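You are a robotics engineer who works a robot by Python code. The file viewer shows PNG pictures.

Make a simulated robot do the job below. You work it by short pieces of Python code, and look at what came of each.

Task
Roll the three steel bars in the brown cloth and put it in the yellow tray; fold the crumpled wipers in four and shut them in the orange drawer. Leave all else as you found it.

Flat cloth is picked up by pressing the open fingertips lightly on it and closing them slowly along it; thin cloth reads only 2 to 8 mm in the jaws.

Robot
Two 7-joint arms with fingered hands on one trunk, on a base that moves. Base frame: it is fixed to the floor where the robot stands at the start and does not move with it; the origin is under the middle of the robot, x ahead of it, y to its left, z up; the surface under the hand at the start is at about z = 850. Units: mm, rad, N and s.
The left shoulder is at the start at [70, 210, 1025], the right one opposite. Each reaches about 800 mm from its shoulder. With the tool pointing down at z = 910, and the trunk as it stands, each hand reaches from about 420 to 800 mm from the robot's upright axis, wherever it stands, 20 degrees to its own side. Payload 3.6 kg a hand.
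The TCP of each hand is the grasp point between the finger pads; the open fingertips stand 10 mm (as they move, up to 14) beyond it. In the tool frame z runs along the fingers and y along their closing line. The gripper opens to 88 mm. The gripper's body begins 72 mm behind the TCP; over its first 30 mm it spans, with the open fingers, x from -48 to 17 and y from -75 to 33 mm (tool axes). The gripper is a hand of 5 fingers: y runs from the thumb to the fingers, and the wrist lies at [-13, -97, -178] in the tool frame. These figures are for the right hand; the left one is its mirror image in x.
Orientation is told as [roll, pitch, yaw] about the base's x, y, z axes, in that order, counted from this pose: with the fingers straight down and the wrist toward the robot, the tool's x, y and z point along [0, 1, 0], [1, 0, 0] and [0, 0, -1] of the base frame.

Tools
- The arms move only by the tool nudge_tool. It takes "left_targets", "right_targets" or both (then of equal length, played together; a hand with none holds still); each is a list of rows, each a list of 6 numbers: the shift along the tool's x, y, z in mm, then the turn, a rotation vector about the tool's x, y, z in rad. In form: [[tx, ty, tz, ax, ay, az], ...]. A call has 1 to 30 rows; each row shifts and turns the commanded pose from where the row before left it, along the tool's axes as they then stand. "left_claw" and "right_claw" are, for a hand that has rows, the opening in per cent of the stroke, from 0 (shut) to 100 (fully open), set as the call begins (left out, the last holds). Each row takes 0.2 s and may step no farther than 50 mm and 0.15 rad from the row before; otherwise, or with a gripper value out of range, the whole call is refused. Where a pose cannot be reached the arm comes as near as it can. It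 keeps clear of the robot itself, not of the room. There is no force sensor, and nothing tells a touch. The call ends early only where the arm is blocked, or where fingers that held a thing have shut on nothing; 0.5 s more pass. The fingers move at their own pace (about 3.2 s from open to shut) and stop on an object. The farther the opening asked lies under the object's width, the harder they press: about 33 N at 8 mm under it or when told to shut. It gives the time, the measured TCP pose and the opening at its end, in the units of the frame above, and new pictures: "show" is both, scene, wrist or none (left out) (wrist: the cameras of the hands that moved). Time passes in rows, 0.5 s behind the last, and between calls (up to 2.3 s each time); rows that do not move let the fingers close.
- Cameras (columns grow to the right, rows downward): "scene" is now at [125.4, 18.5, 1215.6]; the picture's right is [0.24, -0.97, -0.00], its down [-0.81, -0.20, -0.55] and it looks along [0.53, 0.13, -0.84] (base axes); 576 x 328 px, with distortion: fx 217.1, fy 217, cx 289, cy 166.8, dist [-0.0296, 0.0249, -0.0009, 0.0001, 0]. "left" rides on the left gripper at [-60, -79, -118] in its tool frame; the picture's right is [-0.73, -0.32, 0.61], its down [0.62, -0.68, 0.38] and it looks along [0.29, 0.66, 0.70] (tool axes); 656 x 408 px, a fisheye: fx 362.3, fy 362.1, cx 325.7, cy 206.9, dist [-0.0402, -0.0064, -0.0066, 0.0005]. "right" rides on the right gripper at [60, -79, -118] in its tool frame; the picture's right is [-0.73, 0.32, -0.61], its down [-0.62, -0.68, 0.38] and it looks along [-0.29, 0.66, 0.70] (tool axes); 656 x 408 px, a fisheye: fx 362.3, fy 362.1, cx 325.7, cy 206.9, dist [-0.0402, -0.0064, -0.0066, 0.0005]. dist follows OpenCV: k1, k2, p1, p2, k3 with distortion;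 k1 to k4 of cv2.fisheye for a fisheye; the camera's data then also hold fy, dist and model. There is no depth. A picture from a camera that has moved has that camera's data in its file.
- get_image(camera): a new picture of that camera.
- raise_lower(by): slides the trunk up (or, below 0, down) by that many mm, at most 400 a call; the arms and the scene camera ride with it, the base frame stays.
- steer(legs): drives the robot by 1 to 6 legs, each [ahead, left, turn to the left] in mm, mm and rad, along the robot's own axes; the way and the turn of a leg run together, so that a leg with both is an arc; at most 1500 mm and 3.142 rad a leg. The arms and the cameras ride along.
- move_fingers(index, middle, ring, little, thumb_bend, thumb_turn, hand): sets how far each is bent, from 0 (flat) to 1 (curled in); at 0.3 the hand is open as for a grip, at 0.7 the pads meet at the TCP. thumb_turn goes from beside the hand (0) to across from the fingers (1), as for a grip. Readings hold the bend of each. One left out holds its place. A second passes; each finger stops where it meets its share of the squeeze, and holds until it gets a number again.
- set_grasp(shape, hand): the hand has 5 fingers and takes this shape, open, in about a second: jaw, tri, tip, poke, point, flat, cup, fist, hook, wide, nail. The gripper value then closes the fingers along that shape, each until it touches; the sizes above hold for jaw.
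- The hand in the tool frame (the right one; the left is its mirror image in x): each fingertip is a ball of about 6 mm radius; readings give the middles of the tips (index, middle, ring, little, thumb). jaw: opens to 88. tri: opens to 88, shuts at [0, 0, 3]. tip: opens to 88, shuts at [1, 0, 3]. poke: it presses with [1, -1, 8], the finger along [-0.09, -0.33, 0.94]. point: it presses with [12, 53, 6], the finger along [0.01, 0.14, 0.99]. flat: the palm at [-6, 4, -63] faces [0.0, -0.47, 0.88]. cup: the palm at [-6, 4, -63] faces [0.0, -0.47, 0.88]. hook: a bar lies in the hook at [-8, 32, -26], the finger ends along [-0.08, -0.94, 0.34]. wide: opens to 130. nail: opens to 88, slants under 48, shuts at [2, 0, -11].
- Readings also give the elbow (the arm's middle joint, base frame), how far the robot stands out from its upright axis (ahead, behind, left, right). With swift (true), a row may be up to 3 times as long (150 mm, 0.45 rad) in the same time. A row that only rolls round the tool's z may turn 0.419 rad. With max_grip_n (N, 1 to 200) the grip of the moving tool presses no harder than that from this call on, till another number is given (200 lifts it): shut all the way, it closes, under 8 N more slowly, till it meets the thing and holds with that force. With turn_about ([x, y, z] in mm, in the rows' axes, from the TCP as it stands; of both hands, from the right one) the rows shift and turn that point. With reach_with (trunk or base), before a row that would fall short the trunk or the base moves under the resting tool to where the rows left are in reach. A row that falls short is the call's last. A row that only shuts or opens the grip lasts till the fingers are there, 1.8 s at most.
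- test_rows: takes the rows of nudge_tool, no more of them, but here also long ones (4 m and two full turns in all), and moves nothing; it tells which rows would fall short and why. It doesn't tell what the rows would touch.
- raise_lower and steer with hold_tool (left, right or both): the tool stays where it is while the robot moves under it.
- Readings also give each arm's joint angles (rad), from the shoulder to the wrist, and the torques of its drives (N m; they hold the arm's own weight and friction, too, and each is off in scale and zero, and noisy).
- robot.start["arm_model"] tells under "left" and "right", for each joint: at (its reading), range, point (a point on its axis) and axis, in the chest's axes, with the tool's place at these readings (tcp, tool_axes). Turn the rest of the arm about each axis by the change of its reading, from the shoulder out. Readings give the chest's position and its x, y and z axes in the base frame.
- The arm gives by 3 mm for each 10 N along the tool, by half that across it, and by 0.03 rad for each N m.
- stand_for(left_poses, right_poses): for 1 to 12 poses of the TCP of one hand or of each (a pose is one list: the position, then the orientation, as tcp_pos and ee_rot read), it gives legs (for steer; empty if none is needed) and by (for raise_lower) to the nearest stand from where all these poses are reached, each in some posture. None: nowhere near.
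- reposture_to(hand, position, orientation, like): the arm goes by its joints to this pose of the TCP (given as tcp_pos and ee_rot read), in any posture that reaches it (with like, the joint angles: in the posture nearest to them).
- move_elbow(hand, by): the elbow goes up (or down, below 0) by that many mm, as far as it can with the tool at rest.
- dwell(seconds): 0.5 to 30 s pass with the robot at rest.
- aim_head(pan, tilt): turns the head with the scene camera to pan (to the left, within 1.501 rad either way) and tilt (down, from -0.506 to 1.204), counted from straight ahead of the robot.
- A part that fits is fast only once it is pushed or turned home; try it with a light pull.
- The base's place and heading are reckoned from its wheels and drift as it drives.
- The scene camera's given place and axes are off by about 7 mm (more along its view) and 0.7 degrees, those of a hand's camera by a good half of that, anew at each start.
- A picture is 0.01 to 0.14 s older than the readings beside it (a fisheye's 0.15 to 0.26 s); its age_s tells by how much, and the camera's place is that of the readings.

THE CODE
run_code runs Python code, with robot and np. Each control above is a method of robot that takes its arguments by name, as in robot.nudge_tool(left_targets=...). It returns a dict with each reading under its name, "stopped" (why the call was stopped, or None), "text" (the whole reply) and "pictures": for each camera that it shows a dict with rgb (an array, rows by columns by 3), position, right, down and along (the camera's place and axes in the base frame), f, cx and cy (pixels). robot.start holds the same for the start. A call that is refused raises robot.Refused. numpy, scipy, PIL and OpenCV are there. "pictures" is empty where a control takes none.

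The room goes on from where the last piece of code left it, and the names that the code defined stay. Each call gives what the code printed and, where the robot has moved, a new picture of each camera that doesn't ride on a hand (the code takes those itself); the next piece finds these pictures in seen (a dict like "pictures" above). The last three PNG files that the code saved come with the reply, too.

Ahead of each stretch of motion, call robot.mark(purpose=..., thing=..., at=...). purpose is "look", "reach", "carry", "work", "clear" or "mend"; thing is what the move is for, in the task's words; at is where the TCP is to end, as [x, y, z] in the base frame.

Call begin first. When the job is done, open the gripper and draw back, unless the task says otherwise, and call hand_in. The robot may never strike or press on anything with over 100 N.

Request:
begin()

```text
The code runs in /workdir/runs/start0.
clock: 0.0
left_tcp_pos: [477.2, 291.8, 962.7]
left_ee_rot: [0.0, 0.0, -0.002]
left_finger_gap: 87.6
left_shape: jaw
left_bend: [0.3, 0.3, 0.3, 0.3, 0.3, 0.97]
left_fingertips: [[-4.8, 48.9, 2.4], [9.7, 50.4, 2.4], [22.7, 49.7, -0.3], [35.9, 48.1, -15.8], [1.0, -49.1, 1.3]]
left_joint angles: [-0.264, 2.1, 0.421, 2.124, 1.569, -0.937, 0.894]
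left_joint torques: [6.55, 7.29, 5.38, -3.1, -0.24, 0.33, 0.07]
left_elbow: [139.0, 469.0, 1177.0]
right_tcp_pos: [540.9, -173.6, 962.4]
right_ee_rot: [0.0, 0.002, 0.0]
right_finger_gap: 87.6
right_shape: jaw
right_bend: [0.3, 0.3, 0.3, 0.3, 0.3, 0.97]
right_fingertips: [[5.9, 49.3, 1.4], [-9.7, 49.3, 3.0], [-23.7, 49.6, -0.1], [-36.3, 47.5, -16.0], [-0.1, -49.8, 1.3]]
right_joint angles: [2.211, 0.82, -1.993, 1.923, -1.731, 1.171, -2.005]
right_joint torques: [10.87, -2.5, 5.41, -2.94, -0.46, -0.19, 0.0]
right_elbow: [260.0, -417.0, 1152.0]
trunk travel left (down, up): [-560.0, 380.0]
robot x, y, heading: [3.5, -0.5, 0.001]
stands out: [600.0, 270.0, 550.0, 490.0]
chest position: [2.4, 0.4, 1024.5]
chest axes: [[1.0, 0.0, -0.0024], [0.0, 1.0, -0.0004], [0.0024, 0.0004, 1.0]]
head pan, tilt: [0.243, 0.991]
at 0 s; pictures: scene
```

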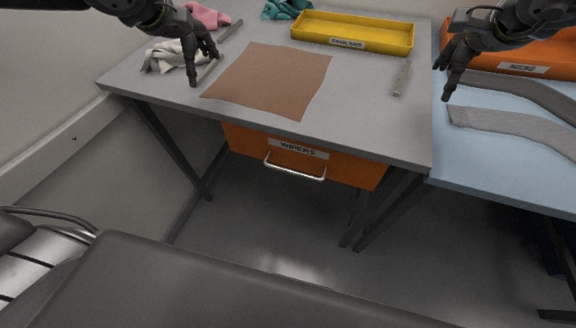

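```python
import cv2, json
from PIL import Image
print(robot.start.keys())
print(robot.start['arm_model'])
def save(p,name,s=2):
    im=Image.fromarray(p['rgb']); im=im.resize((int(im.width*s),int(im.height*s)),Image.LANCZOS); im.save(name)
P={}
for c in ['scene','left','right']:
    r=robot.get_image(camera=c)
    p=r['pictures'][c]; P[c]=p
    print({k:v for k,v in p.items() if k!='rgb'})
    save(p,c+'0.png',2.5 if c=='scene' else 2)
```

```text
dict_keys(['stopped', 'text', 'clock', 'left_tcp_pos', 'left_ee_rot', 'left_finger_gap', 'left_shape', 'left_bend', 'left_fingertips', 'left_joint angles', 'left_joint torques', 'left_elbow', 'right_tcp_pos', 'right_ee_rot', 'right_finger_gap', 'right_shape', 'right_bend', 'right_fingertips', 'right_joint angles', 'right_joint torques', 'right_elbow', 'trunk travel left (down, up)', 'robot x, y, heading', 'stands out', 'chest position', 'chest axes', 'head pan, tilt', 'pictures', 'arm_model'])
{'left': {'at': [-0.26337, 2.10033, 0.42097, 2.12424, 1.56853, -0.93689, 0.89413], 'range': [[-1.15192, 2.96706], [-0.40143, 2.56563], [-2.56563, 2.56563], [0.03491, 2.51327], [-2.86234, 2.86234], [-1.41372, 1.41372], [-3.00197, 3.00197]], 'point': [[67.6, 142.0, 0.4], [67.6, 209.9, 0.4], [79.6, 289.3, 45.3], [135.9, 468.6, 153.3], [224.7, 428.1, 151.4], [375.1, 303.6, 118.2], [408.3, 303.6, 74.5]], 'axis': [[0.0, -1.0, -0.0004], [0.9661, 0.0001, -0.2581], [-0.1304, -0.8628, -0.4884], [0.1915, 0.4614, -0.8663], [-0.7591, 0.6292, 0.1673], [-0.6218, -0.6244, -0.4727], [-0.6051, -0.0003, 0.7962]], 'slides': [False, False, False, False, False, False, False], 'tcp': [472.6, 291.1, -59.2], 'tool_axes': [[0.0016, 1.0, 0.0016], [1.0, -0.0016, 0.0041], [0.0041, 0.0016, -1.0]]}, 'right': {'at': [2.21116, 0.82013, -1.99386, 1.92335, -1.73154, 1.17181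, -2.00503], 'range': [[-1.15192, 2.96706], [-0.40143, 2.56563], [-2.56563, 2.56563], [0.03491, 2.51327], [-2.86234, 2.86234], [-1.41372, 1.41372], [-3.00197, 3.00197]], 'point': [[67.6, -142.8, 0.3], [67.6, -210.7, 0.2], [117.8, -278.0, 37.8], [257.8, -416.9, 127.6], [331.2, -352.7, 132.6], [438.7, -187.1, 117.9], [472.0, -187.1, 74.1]], 'axis': [[0.0, -1.0, -0.0004], [0.5994, 0.0003, -0.8005], [0.546, -0.7314, 0.4086], [-0.3063, 0.2797, 0.9099], [0.5433, 0.8363, -0.0742], [-0.7226, 0.4208, -0.5484], [0.6049, 0.001, -0.7963]], 'slides': [False, False, False, False, False, False, False], 'tcp': [536.3, -174.3, -59.5], 'tool_axes': [[-0.0005, 1.0, 0.0009], [1.0, 0.0005, 0.0039], [0.0039, 0.0009, -1.0]]}}
{'position': array([ 125.4,   18.5, 1215.6]), 'right': array([ 2.408e-01, -9.706e-01, -2.000e-04]), 'down': array([-0.8131, -0.2016, -0.5461]), 'along': array([ 0.53  ,  0.1317, -0.8377]), 'f': 217.1, 'cx': 289.0, 'cy': 166.8, 'fy': 217.0, 'dist': array([-0.0296,  0.0249, -0.0009,  0.0001,  0.    ]), 'model': 'radial', 'age_s': 0.025}
{'position': array([ 398.6,  232. , 1081.7]), 'right': array([-0.325 , -0.726 , -0.6062]), 'down': array([-0.6814,  0.6242, -0.3822]), 'along': array([ 0.6558,  0.2889, -0.6976]), 'f': 362.3, 'cx': 325.7, 'cy': 206.9, 'fy': 362.1, 'dist': array([-0.0402, -0.0064, -0.0066,  0.0005]), 'model': 'fisheye', 'age_s': 0.224}
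{'position': array([ 462.2, -113.9, 1080.6]), 'right': array([ 0.3248, -0.7249,  0.6075]), 'down': array([-0.6815, -0.6248, -0.381 ]), 'along': array([ 0.6557, -0.2902, -0.6971]), 'f': 362.3, 'cx': 325.7, 'cy': 206.9, 'fy': 362.1, 'dist': array([-0.0402, -0.0064, -0.0066,  0.0005]), 'model': 'fisheye', 'age_s': 0.232}
at 0 s; pictures: scene0.png, left0.png, right0.png
```

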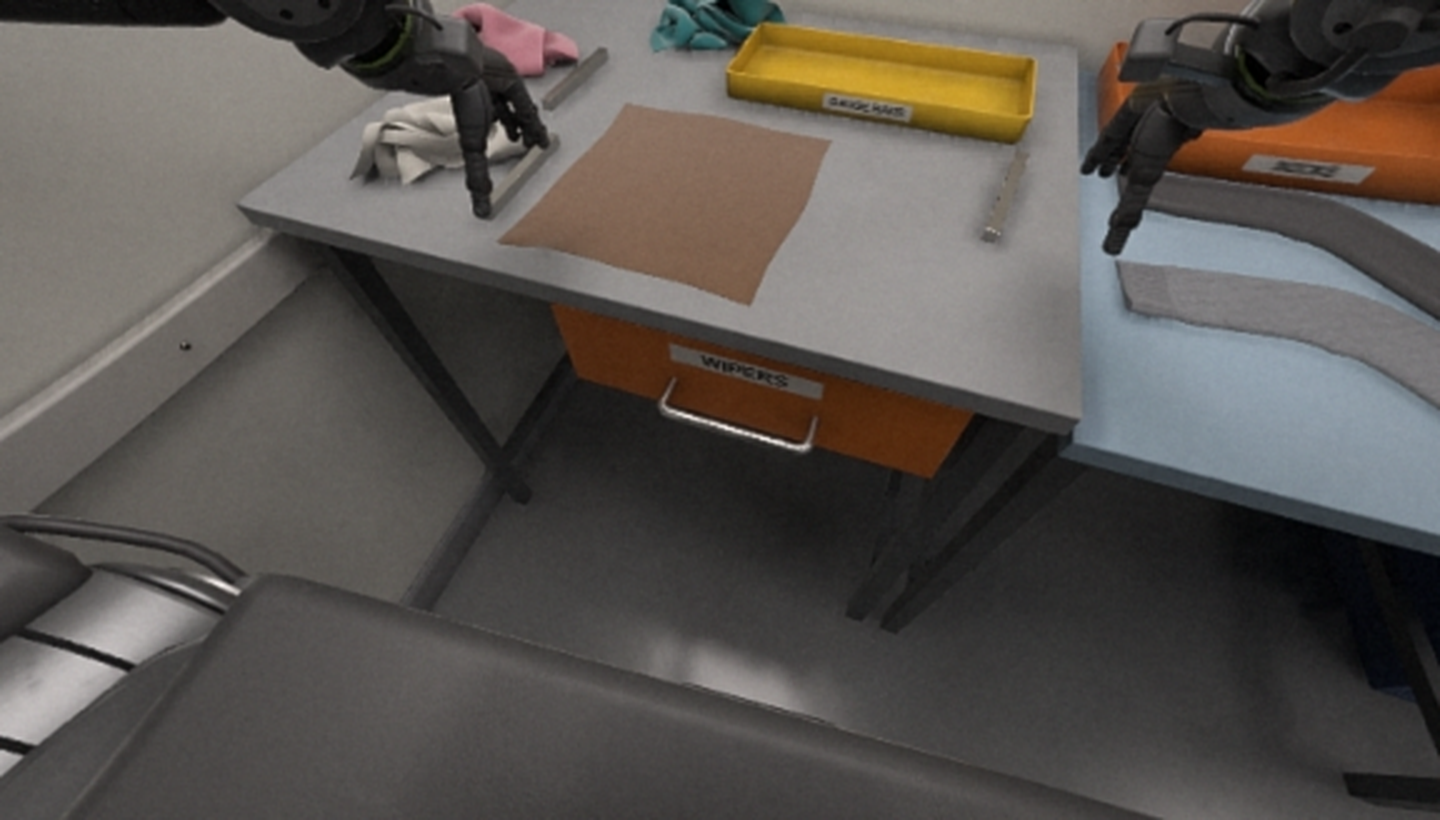

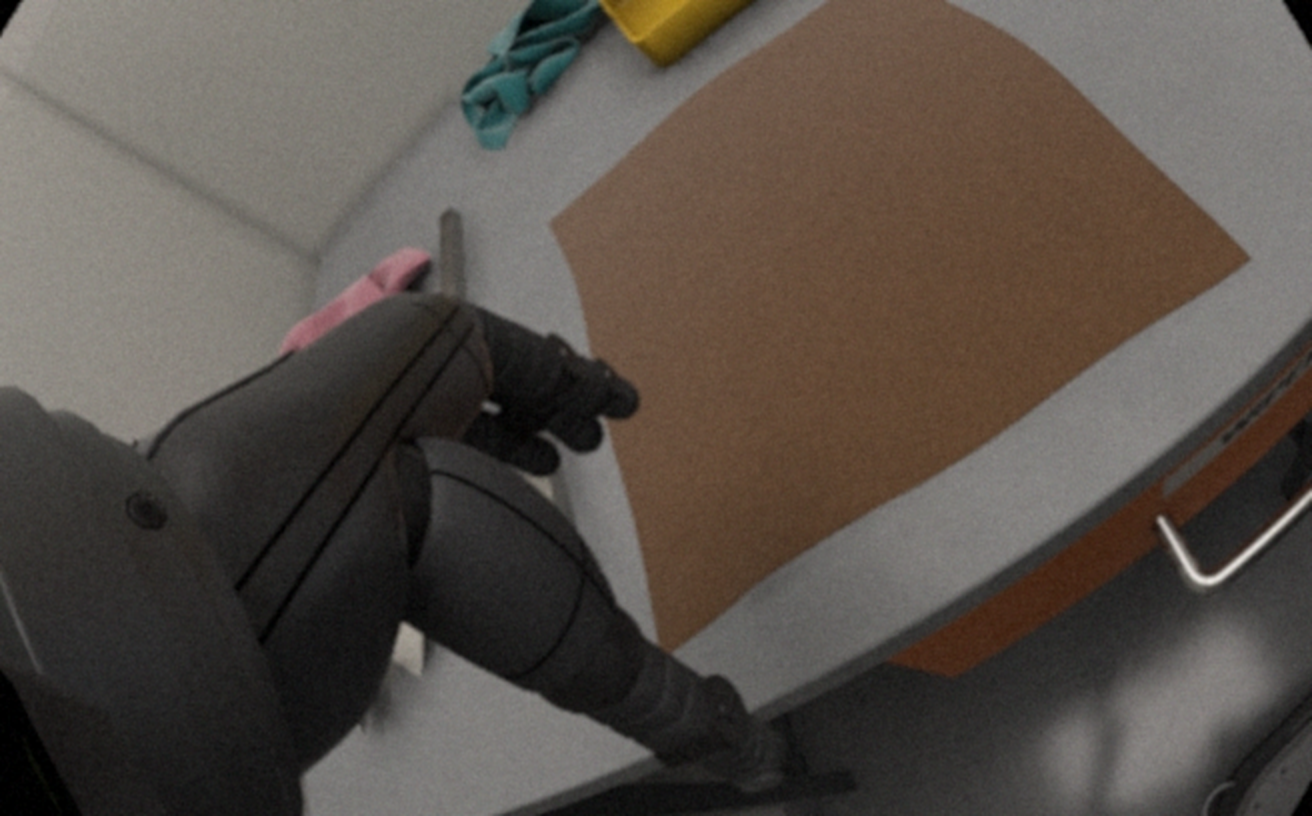

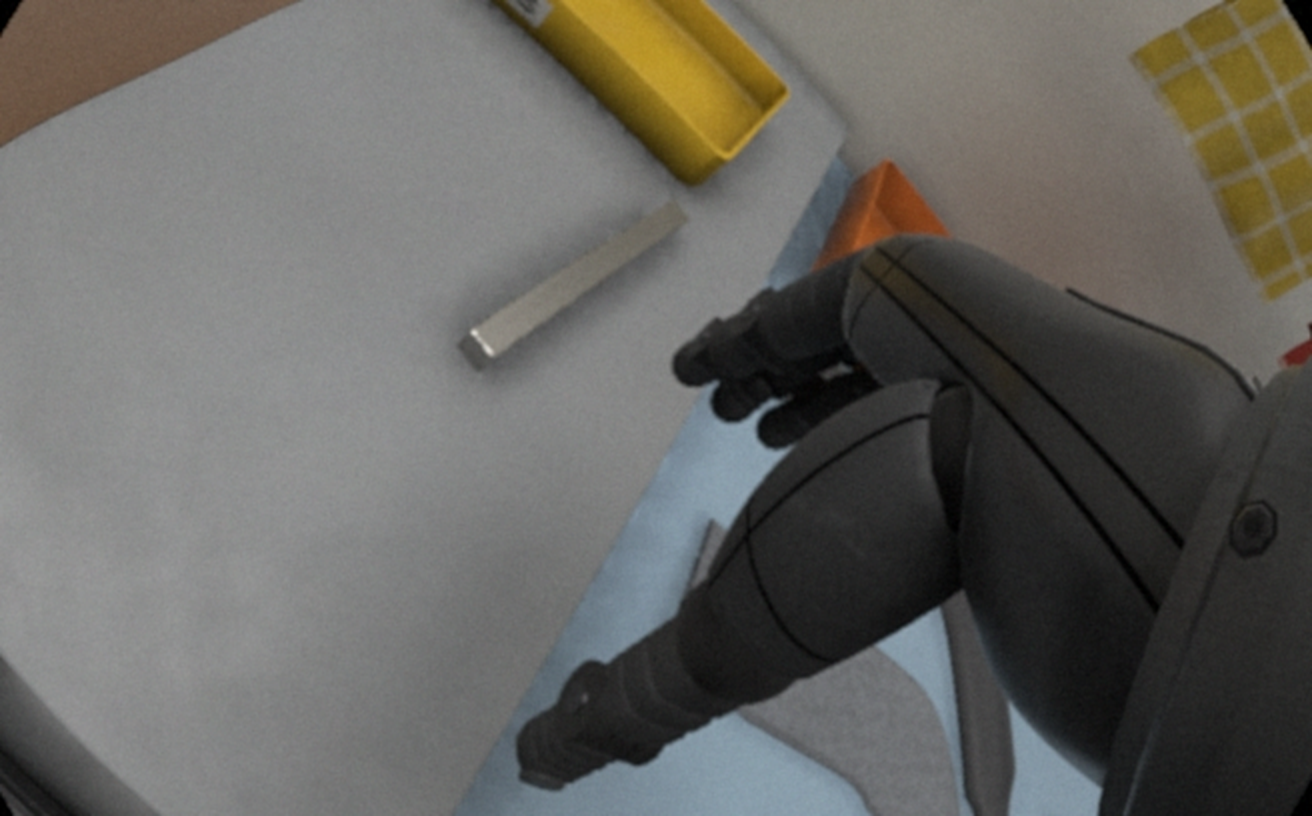

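```python
robot.mark(purpose="look", thing="table with the bars, cloth and wipers", at=[540.9,-173.6,962.4])
r=robot.aim_head(pan=0.35,tilt=0.62)
p=r['pictures']['scene']; P['s1']=p
print({k:v for k,v in p.items() if k!='rgb'})
save(p,'s1.png',3)
```

```text
{'position': array([ 141.6,   33. , 1247.1]), 'right': array([ 3.442e-01, -9.389e-01, -5.000e-04]), 'down': array([-0.5481, -0.2005, -0.812 ]), 'along': array([ 0.7623,  0.2797, -0.5836]), 'f': 217.1, 'cx': 289.0, 'cy': 166.8, 'fy': 217.0, 'dist': array([-0.0296,  0.0249, -0.0009,  0.0001,  0.    ]), 'model': 'radial', 'age_s': 0.042}
at 1 s; pictures: scene, s1.png
```

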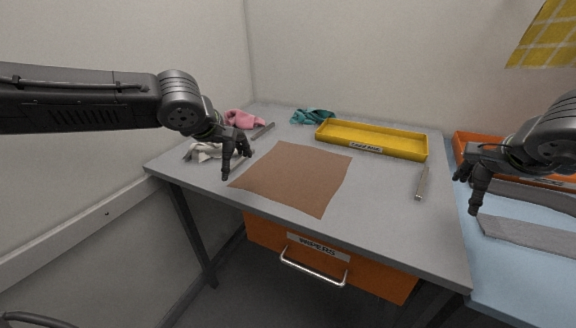

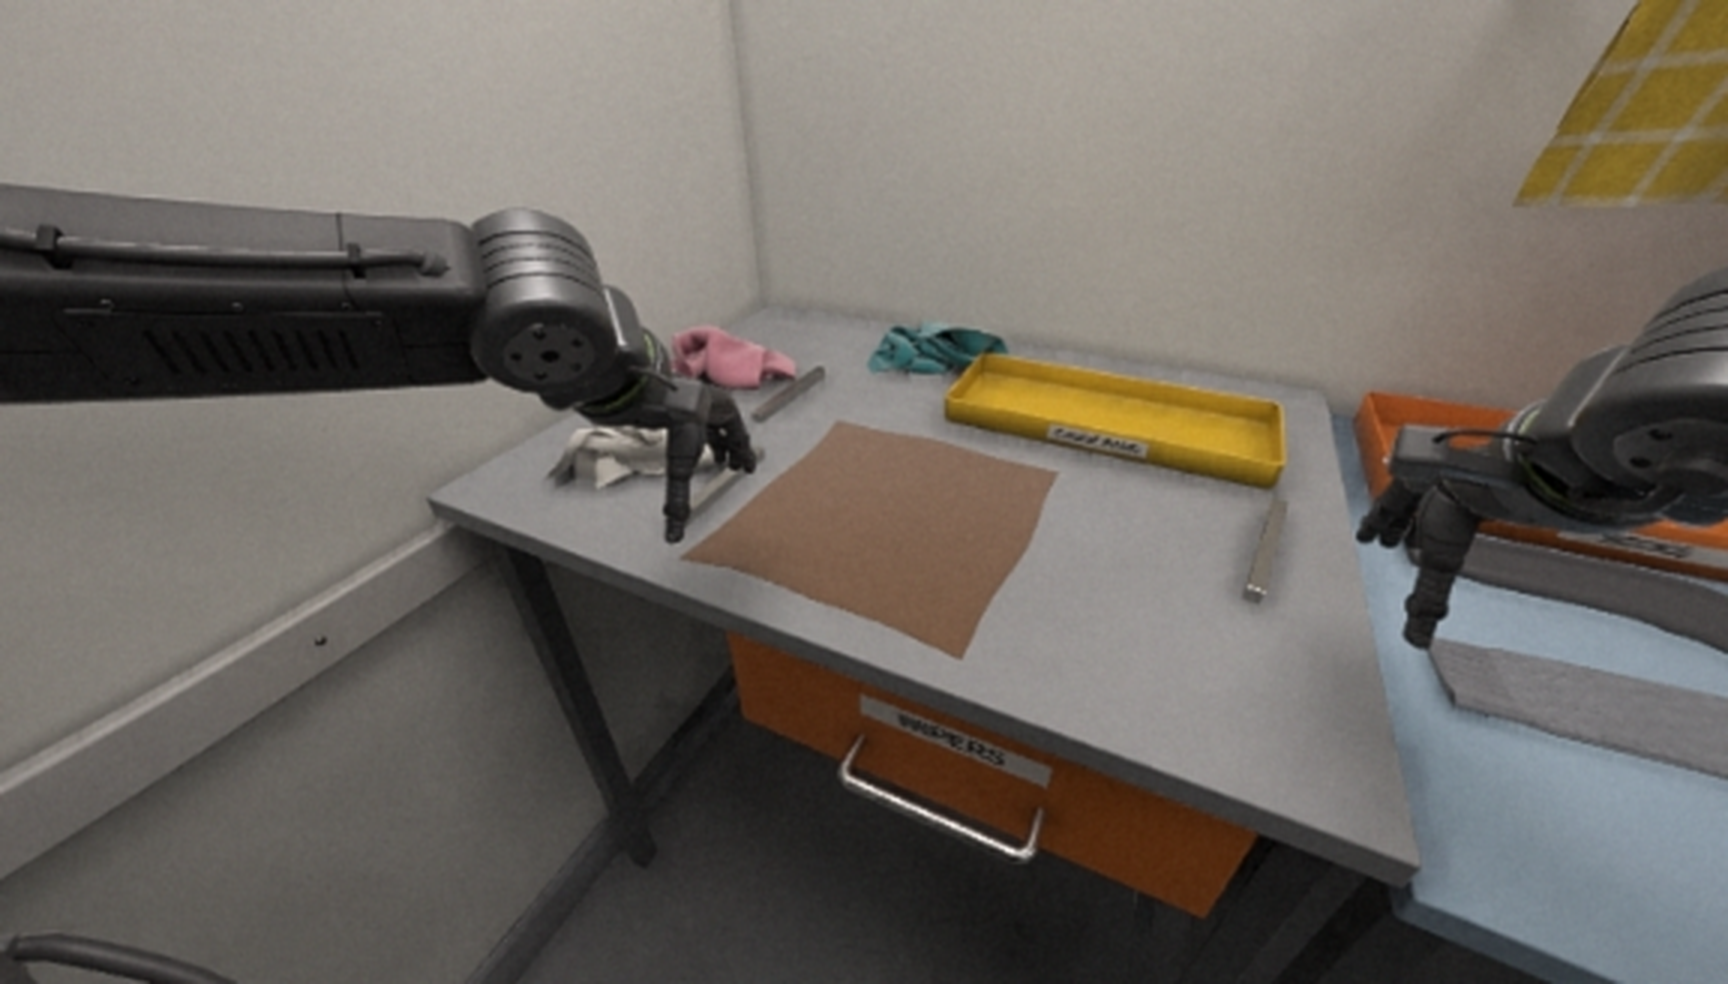

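```python
from scipy.spatial.transform import Rotation as Rot
def proj(p,X):
    X=np.asarray(X,float); sh=X.shape[:-1]; X=X.reshape(-1,3)-p['position']
    x=X@p['right']; y=X@p['down']; z=X@p['along']
    d=p['dist']
    if p['model']=='fisheye':
        r=np.hypot(x,y); th=np.arctan2(r,z); t2=th*th
        td=th*(1+d[0]*t2+d[1]*t2**2+d[2]*t2**3+d[3]*t2**4)
        u=td*x/np.maximum(r,1e-9); v=td*y/np.maximum(r,1e-9); bad=th>1.35
    else:
        zz=np.maximum(z,1e-6); a=x/zz;b=y/zz;r2=a*a+b*b
        k=1+d[0]*r2+d[1]*r2**2+d[4]*r2**3
        u=a*k+2*d[2]*a*b+d[3]*(r2+2*a*a); v=b*k+d[2]*(r2+2*b*b)+2*d[3]*a*b; bad=(z<=0)|(r2>4)
    uv=np.stack([p['f']*u+p['cx'],p['fy']*v+p['cy']],-1); uv[bad]=-1e4
    return uv.reshape(sh+(2,))
def ray(p,u,v):
    K=np.array([[p['f'],0,p['cx']],[0,p['fy'],p['cy']],[0,0,1.]])
    pt=np.array([[[u,v]]],float)
    if p['model']=='fisheye': a,b=cv2.fisheye.undistortPoints(pt,K,np.array(p['dist'],float))[0,0]
    else: a,b=cv2.undistortPointsIter(pt,K,np.array(p['dist'],float),None,None,(3,50,1e-8))[0,0] if hasattr(cv2,'undistortPointsIter') else cv2.undistortPoints(pt,K,np.array(p['dist'],float))[0,0]
    d=p['along']+a*p['right']+b*p['down']; return d/np.linalg.norm(d)
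def hit(p,u,v,z=850,s=1):
    if s!=1: u=(u+.5)/s-.5; v=(v+.5)/s-.5
    d=ray(p,u,v); t=(z-p['position'][2])/d[2]; return p['position']+t*d
def tri(obs):
    A=np.zeros((3,3));b=np.zeros(3); rs=[]
    for p,u,v,s in obs:
        d=ray(p,(u+.5)/s-.5,(v+.5)/s-.5); M=np.eye(3)-np.outer(d,d); A+=M;b+=M@p['position']; rs.append((M,p['position']))
    X=np.linalg.solve(A,b); return X.round(1),[round(float(np.linalg.norm(M@(X-o))),1) for M,o in rs]
def ortho(p,name,xr=(350,1000),yr=(-200,700),z=850,res=1.5,grid=50,gain=1.0,ret=False):
    xs=np.arange(xr[1],xr[0],-1/res); ys=np.arange(yr[1],yr[0],-1/res)
    X,Y=np.meshgrid(xs,ys,indexing='ij'); uv=proj(p,np.stack([X,Y,np.full_like(X,z)],-1)).astype(np.float32)
    im=cv2.remap(p['rgb'],uv[...,0],uv[...,1],cv2.INTER_CUBIC)
    im=np.clip(im.astype(float)*gain,0,255).astype(np.uint8)
    if ret: raw=im.copy()
    if grid:
        ov=im.copy()
        for x in range(int(np.ceil(xr[0]/grid))*grid,int(xr[1])+1,grid):
            r_=int((xr[1]-x)*res); cv2.line(ov,(0,r_),(im.shape[1],r_),(0,255,255),1)
        for y in range(int(np.ceil(yr[0]/grid))*grid,int(yr[1])+1,grid):
            c=int((yr[1]-y)*res); cv2.line(ov,(c,0),(c,im.shape[0]),(0,255,255),1)
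        im=cv2.addWeighted(im,.75,ov,.25,0)
        for x in range(int(np.ceil(xr[0]/grid))*grid,int(xr[1])+1,grid):
            cv2.putText(im,str(x),(2,int((xr[1]-x)*res)-2),0,.45,(255,255,0),1)
        for y in range(int(np.ceil(yr[0]/grid))*grid,int(yr[1])+1,grid):
            cv2.putText(im,str(y),(int((yr[1]-y)*res)+2,12),0,.45,(255,255,0),1)
    if name: Image.fromarray(im).save(name)
    return raw if ret else im
ortho(P['s1'],'o1.png',xr=(350,1050),yr=(-250,750));
ortho(P['left'],'o2.png',xr=(350,1050),yr=(-250,750),gain=1.3);
ortho(P['right'],'o3.png',xr=(350,1050),yr=(-250,750),gain=1.3);
print('cloth FL',tri([(P['scene'],500,241,2.5),(P['left'],662,655,2),(P['s1'],681,557,3)]))
print('cloth FR',tri([(P['scene'],751,304,2.5),(P['left'],1251,259,2),(P['s1'],961,658,3)]))
print('cloth BL',tri([(P['scene'],626,103,2.5),(P['left'],550,222,2),(P['s1'],837,421,3)]))
```

```text
cloth FL (array([519.1, 363.7, 844.1]), [5.8, 8.6, 3.3])
cloth FR (array([492.5,  84.5, 840.1]), [2.8, 5.8, 3.0])
cloth BL (array([888.9, 354.7, 803.6]), [0.9, 0.4, 1.0])
at 1 s; pictures: o1.png, o2.png, o3.png
```

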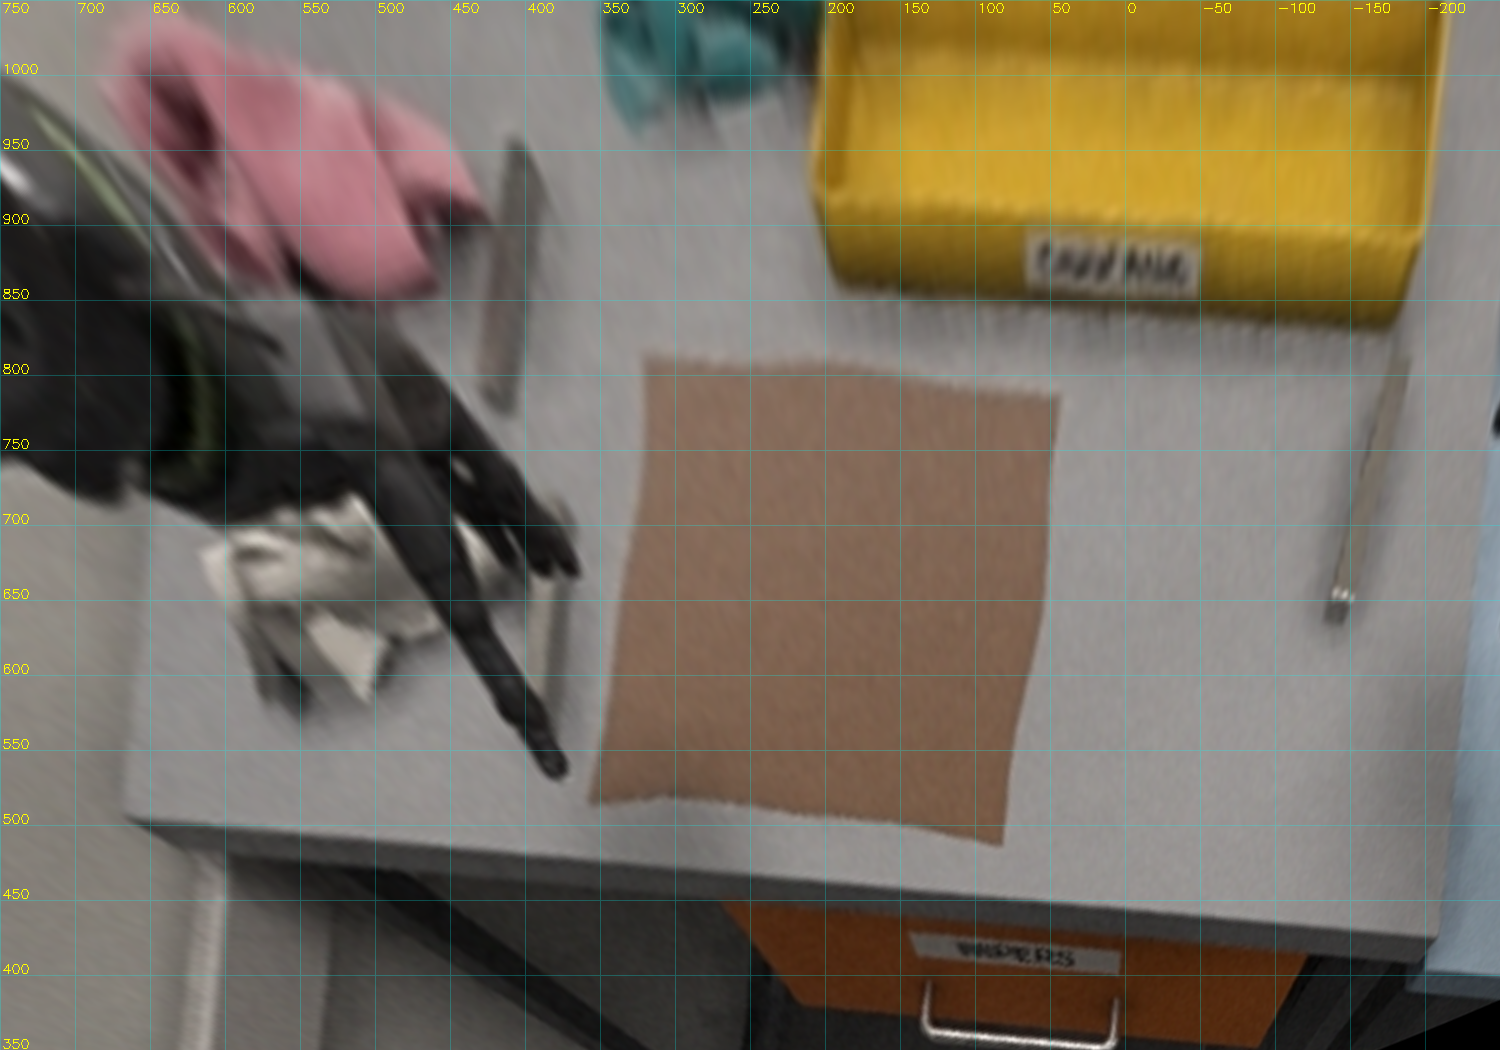

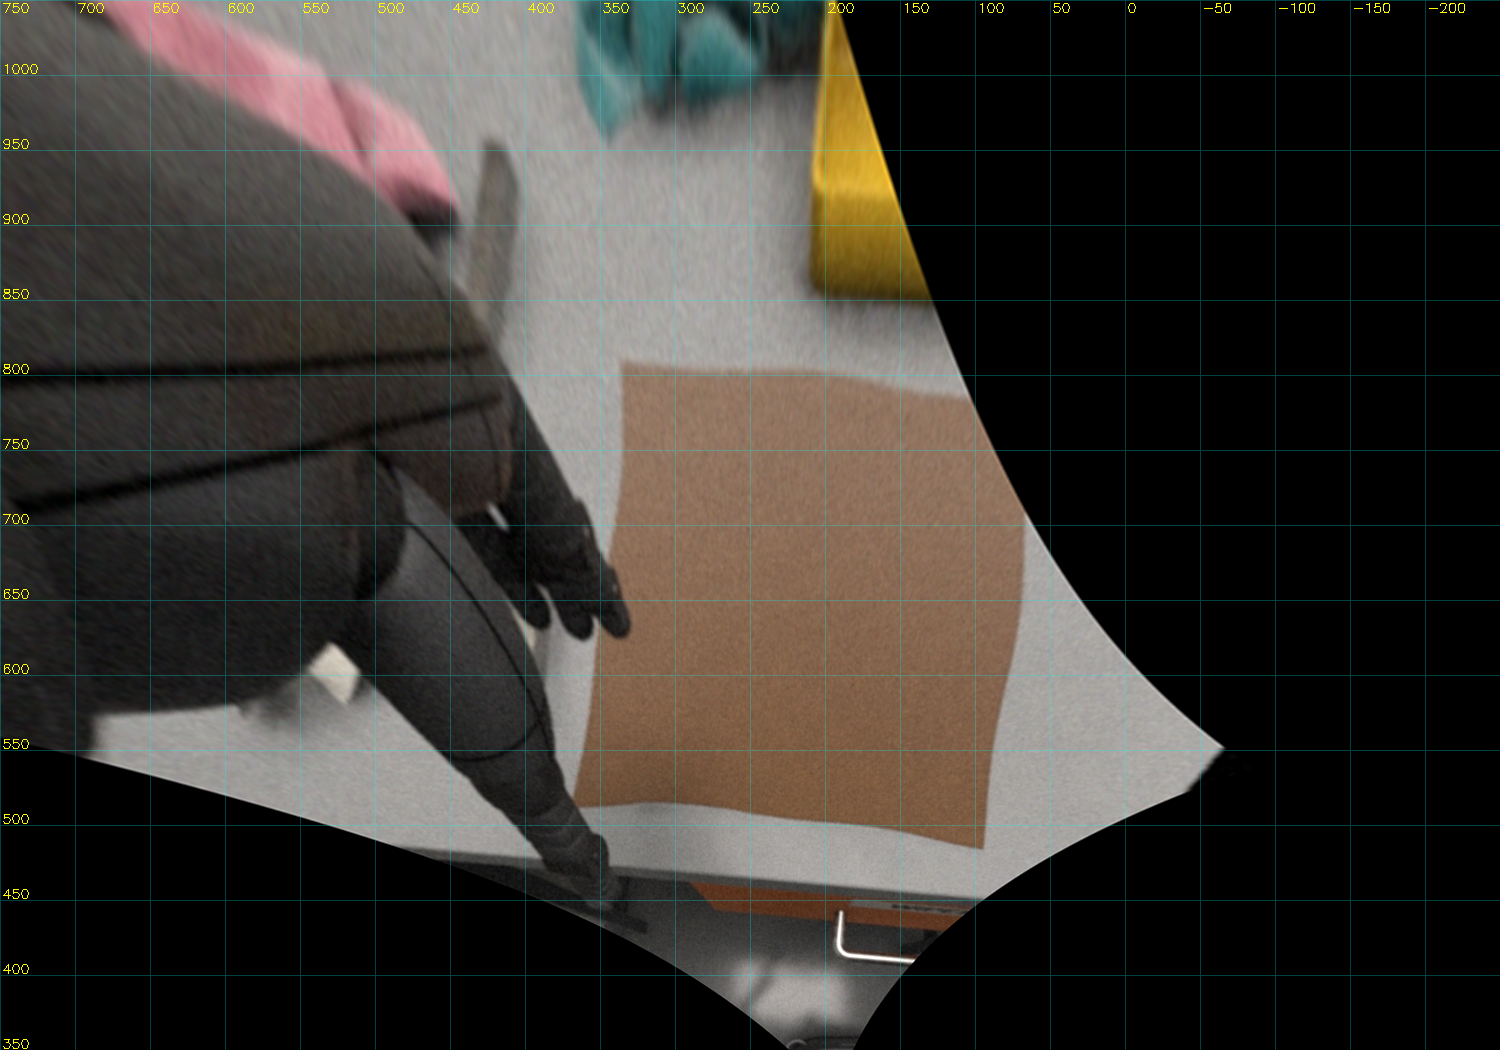

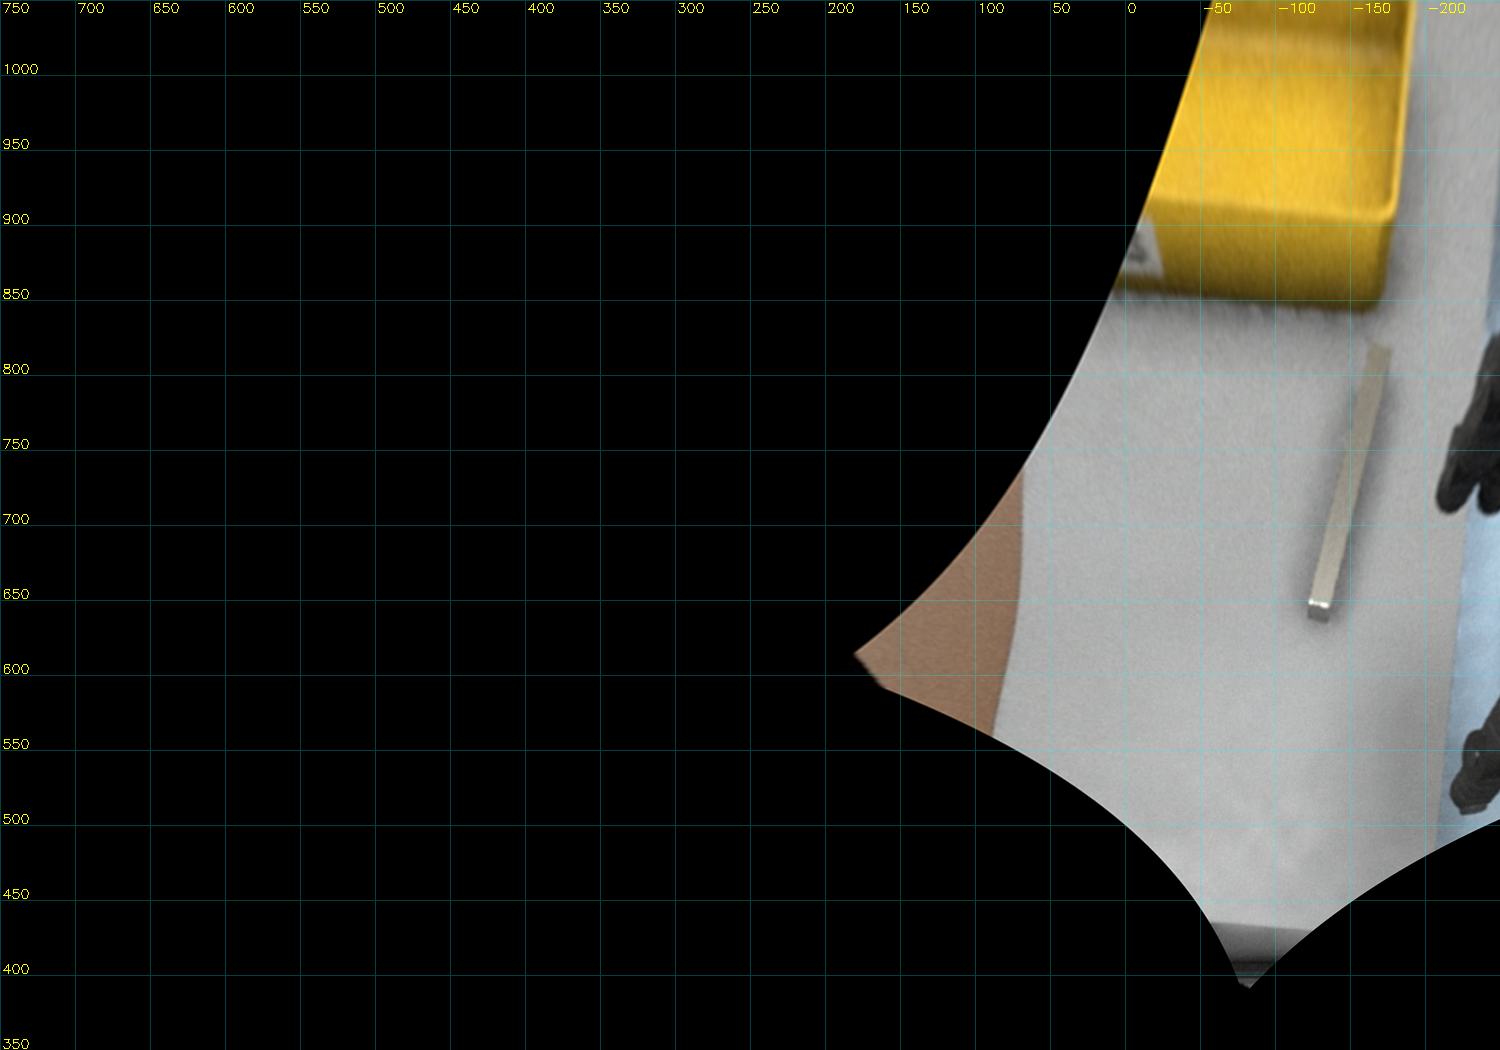

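```python
def crop(p,name,box,s=6,gain=1.0):
    x0,y0,x1,y1=box
    a=np.clip(p['rgb'].astype(float)*gain,0,255).astype(np.uint8)
    im=Image.fromarray(a).crop(box).resize(((x1-x0)*s,(y1-y0)*s),Image.BICUBIC); im.save(name)
crop(P['s1'],'c1.png',(130,90,370,200),6,1.15)
ortho(P['s1'],'o1.png',xr=(350,1300),yr=(-350,850),res=1.1);
ortho(P['scene'],'o2.png',xr=(0,1300),yr=(-450,1000),z=0,res=.8,gain=2,grid=100);
print('handle L',tri([(P['scene'],661,408,2.5),(P['left'],1205,585,2),(P['s1'],842,776,3)]))
print('handle L root',tri([(P['scene'],673,379,2.5),(P['left'],1162,518,2),(P['s1'],862,737,3)]))
print('drawer BL',tri([(P['scene'],577,376,2.5),(P['left'],953,678,2),(P['s1'],742,716,3)]))
print('tray FR top',tri([(P['scene'],1031,119,2.5),(P['right'],727,160,2),(P['s1'],1283,466,3)]))
print('tray BR top',tri([(P['scene'],1036,58,2.5),(P['right'],789,91,2),(P['s1'],1283,403,3)]))
```

```text
handle L (array([426.5, 164.3, 730.9]), [2.1, 5.0, 2.9])
handle L root (array([468. , 162.5, 730.2]), [1.3, 5.2, 3.9])
drawer BL (array([480.7, 298.5, 679. ]), [3.8, 7.0, 3.7])
tray FR top (array([ 776.6, -161.6,  910. ]), [5.4, 6.6, 1.4])
tray BR top (array([ 871.5, -165.8,  929.3]), [5.4, 2.6, 2.9])
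at 1 s; pictures: c1.png, o1.png, o2.png
```

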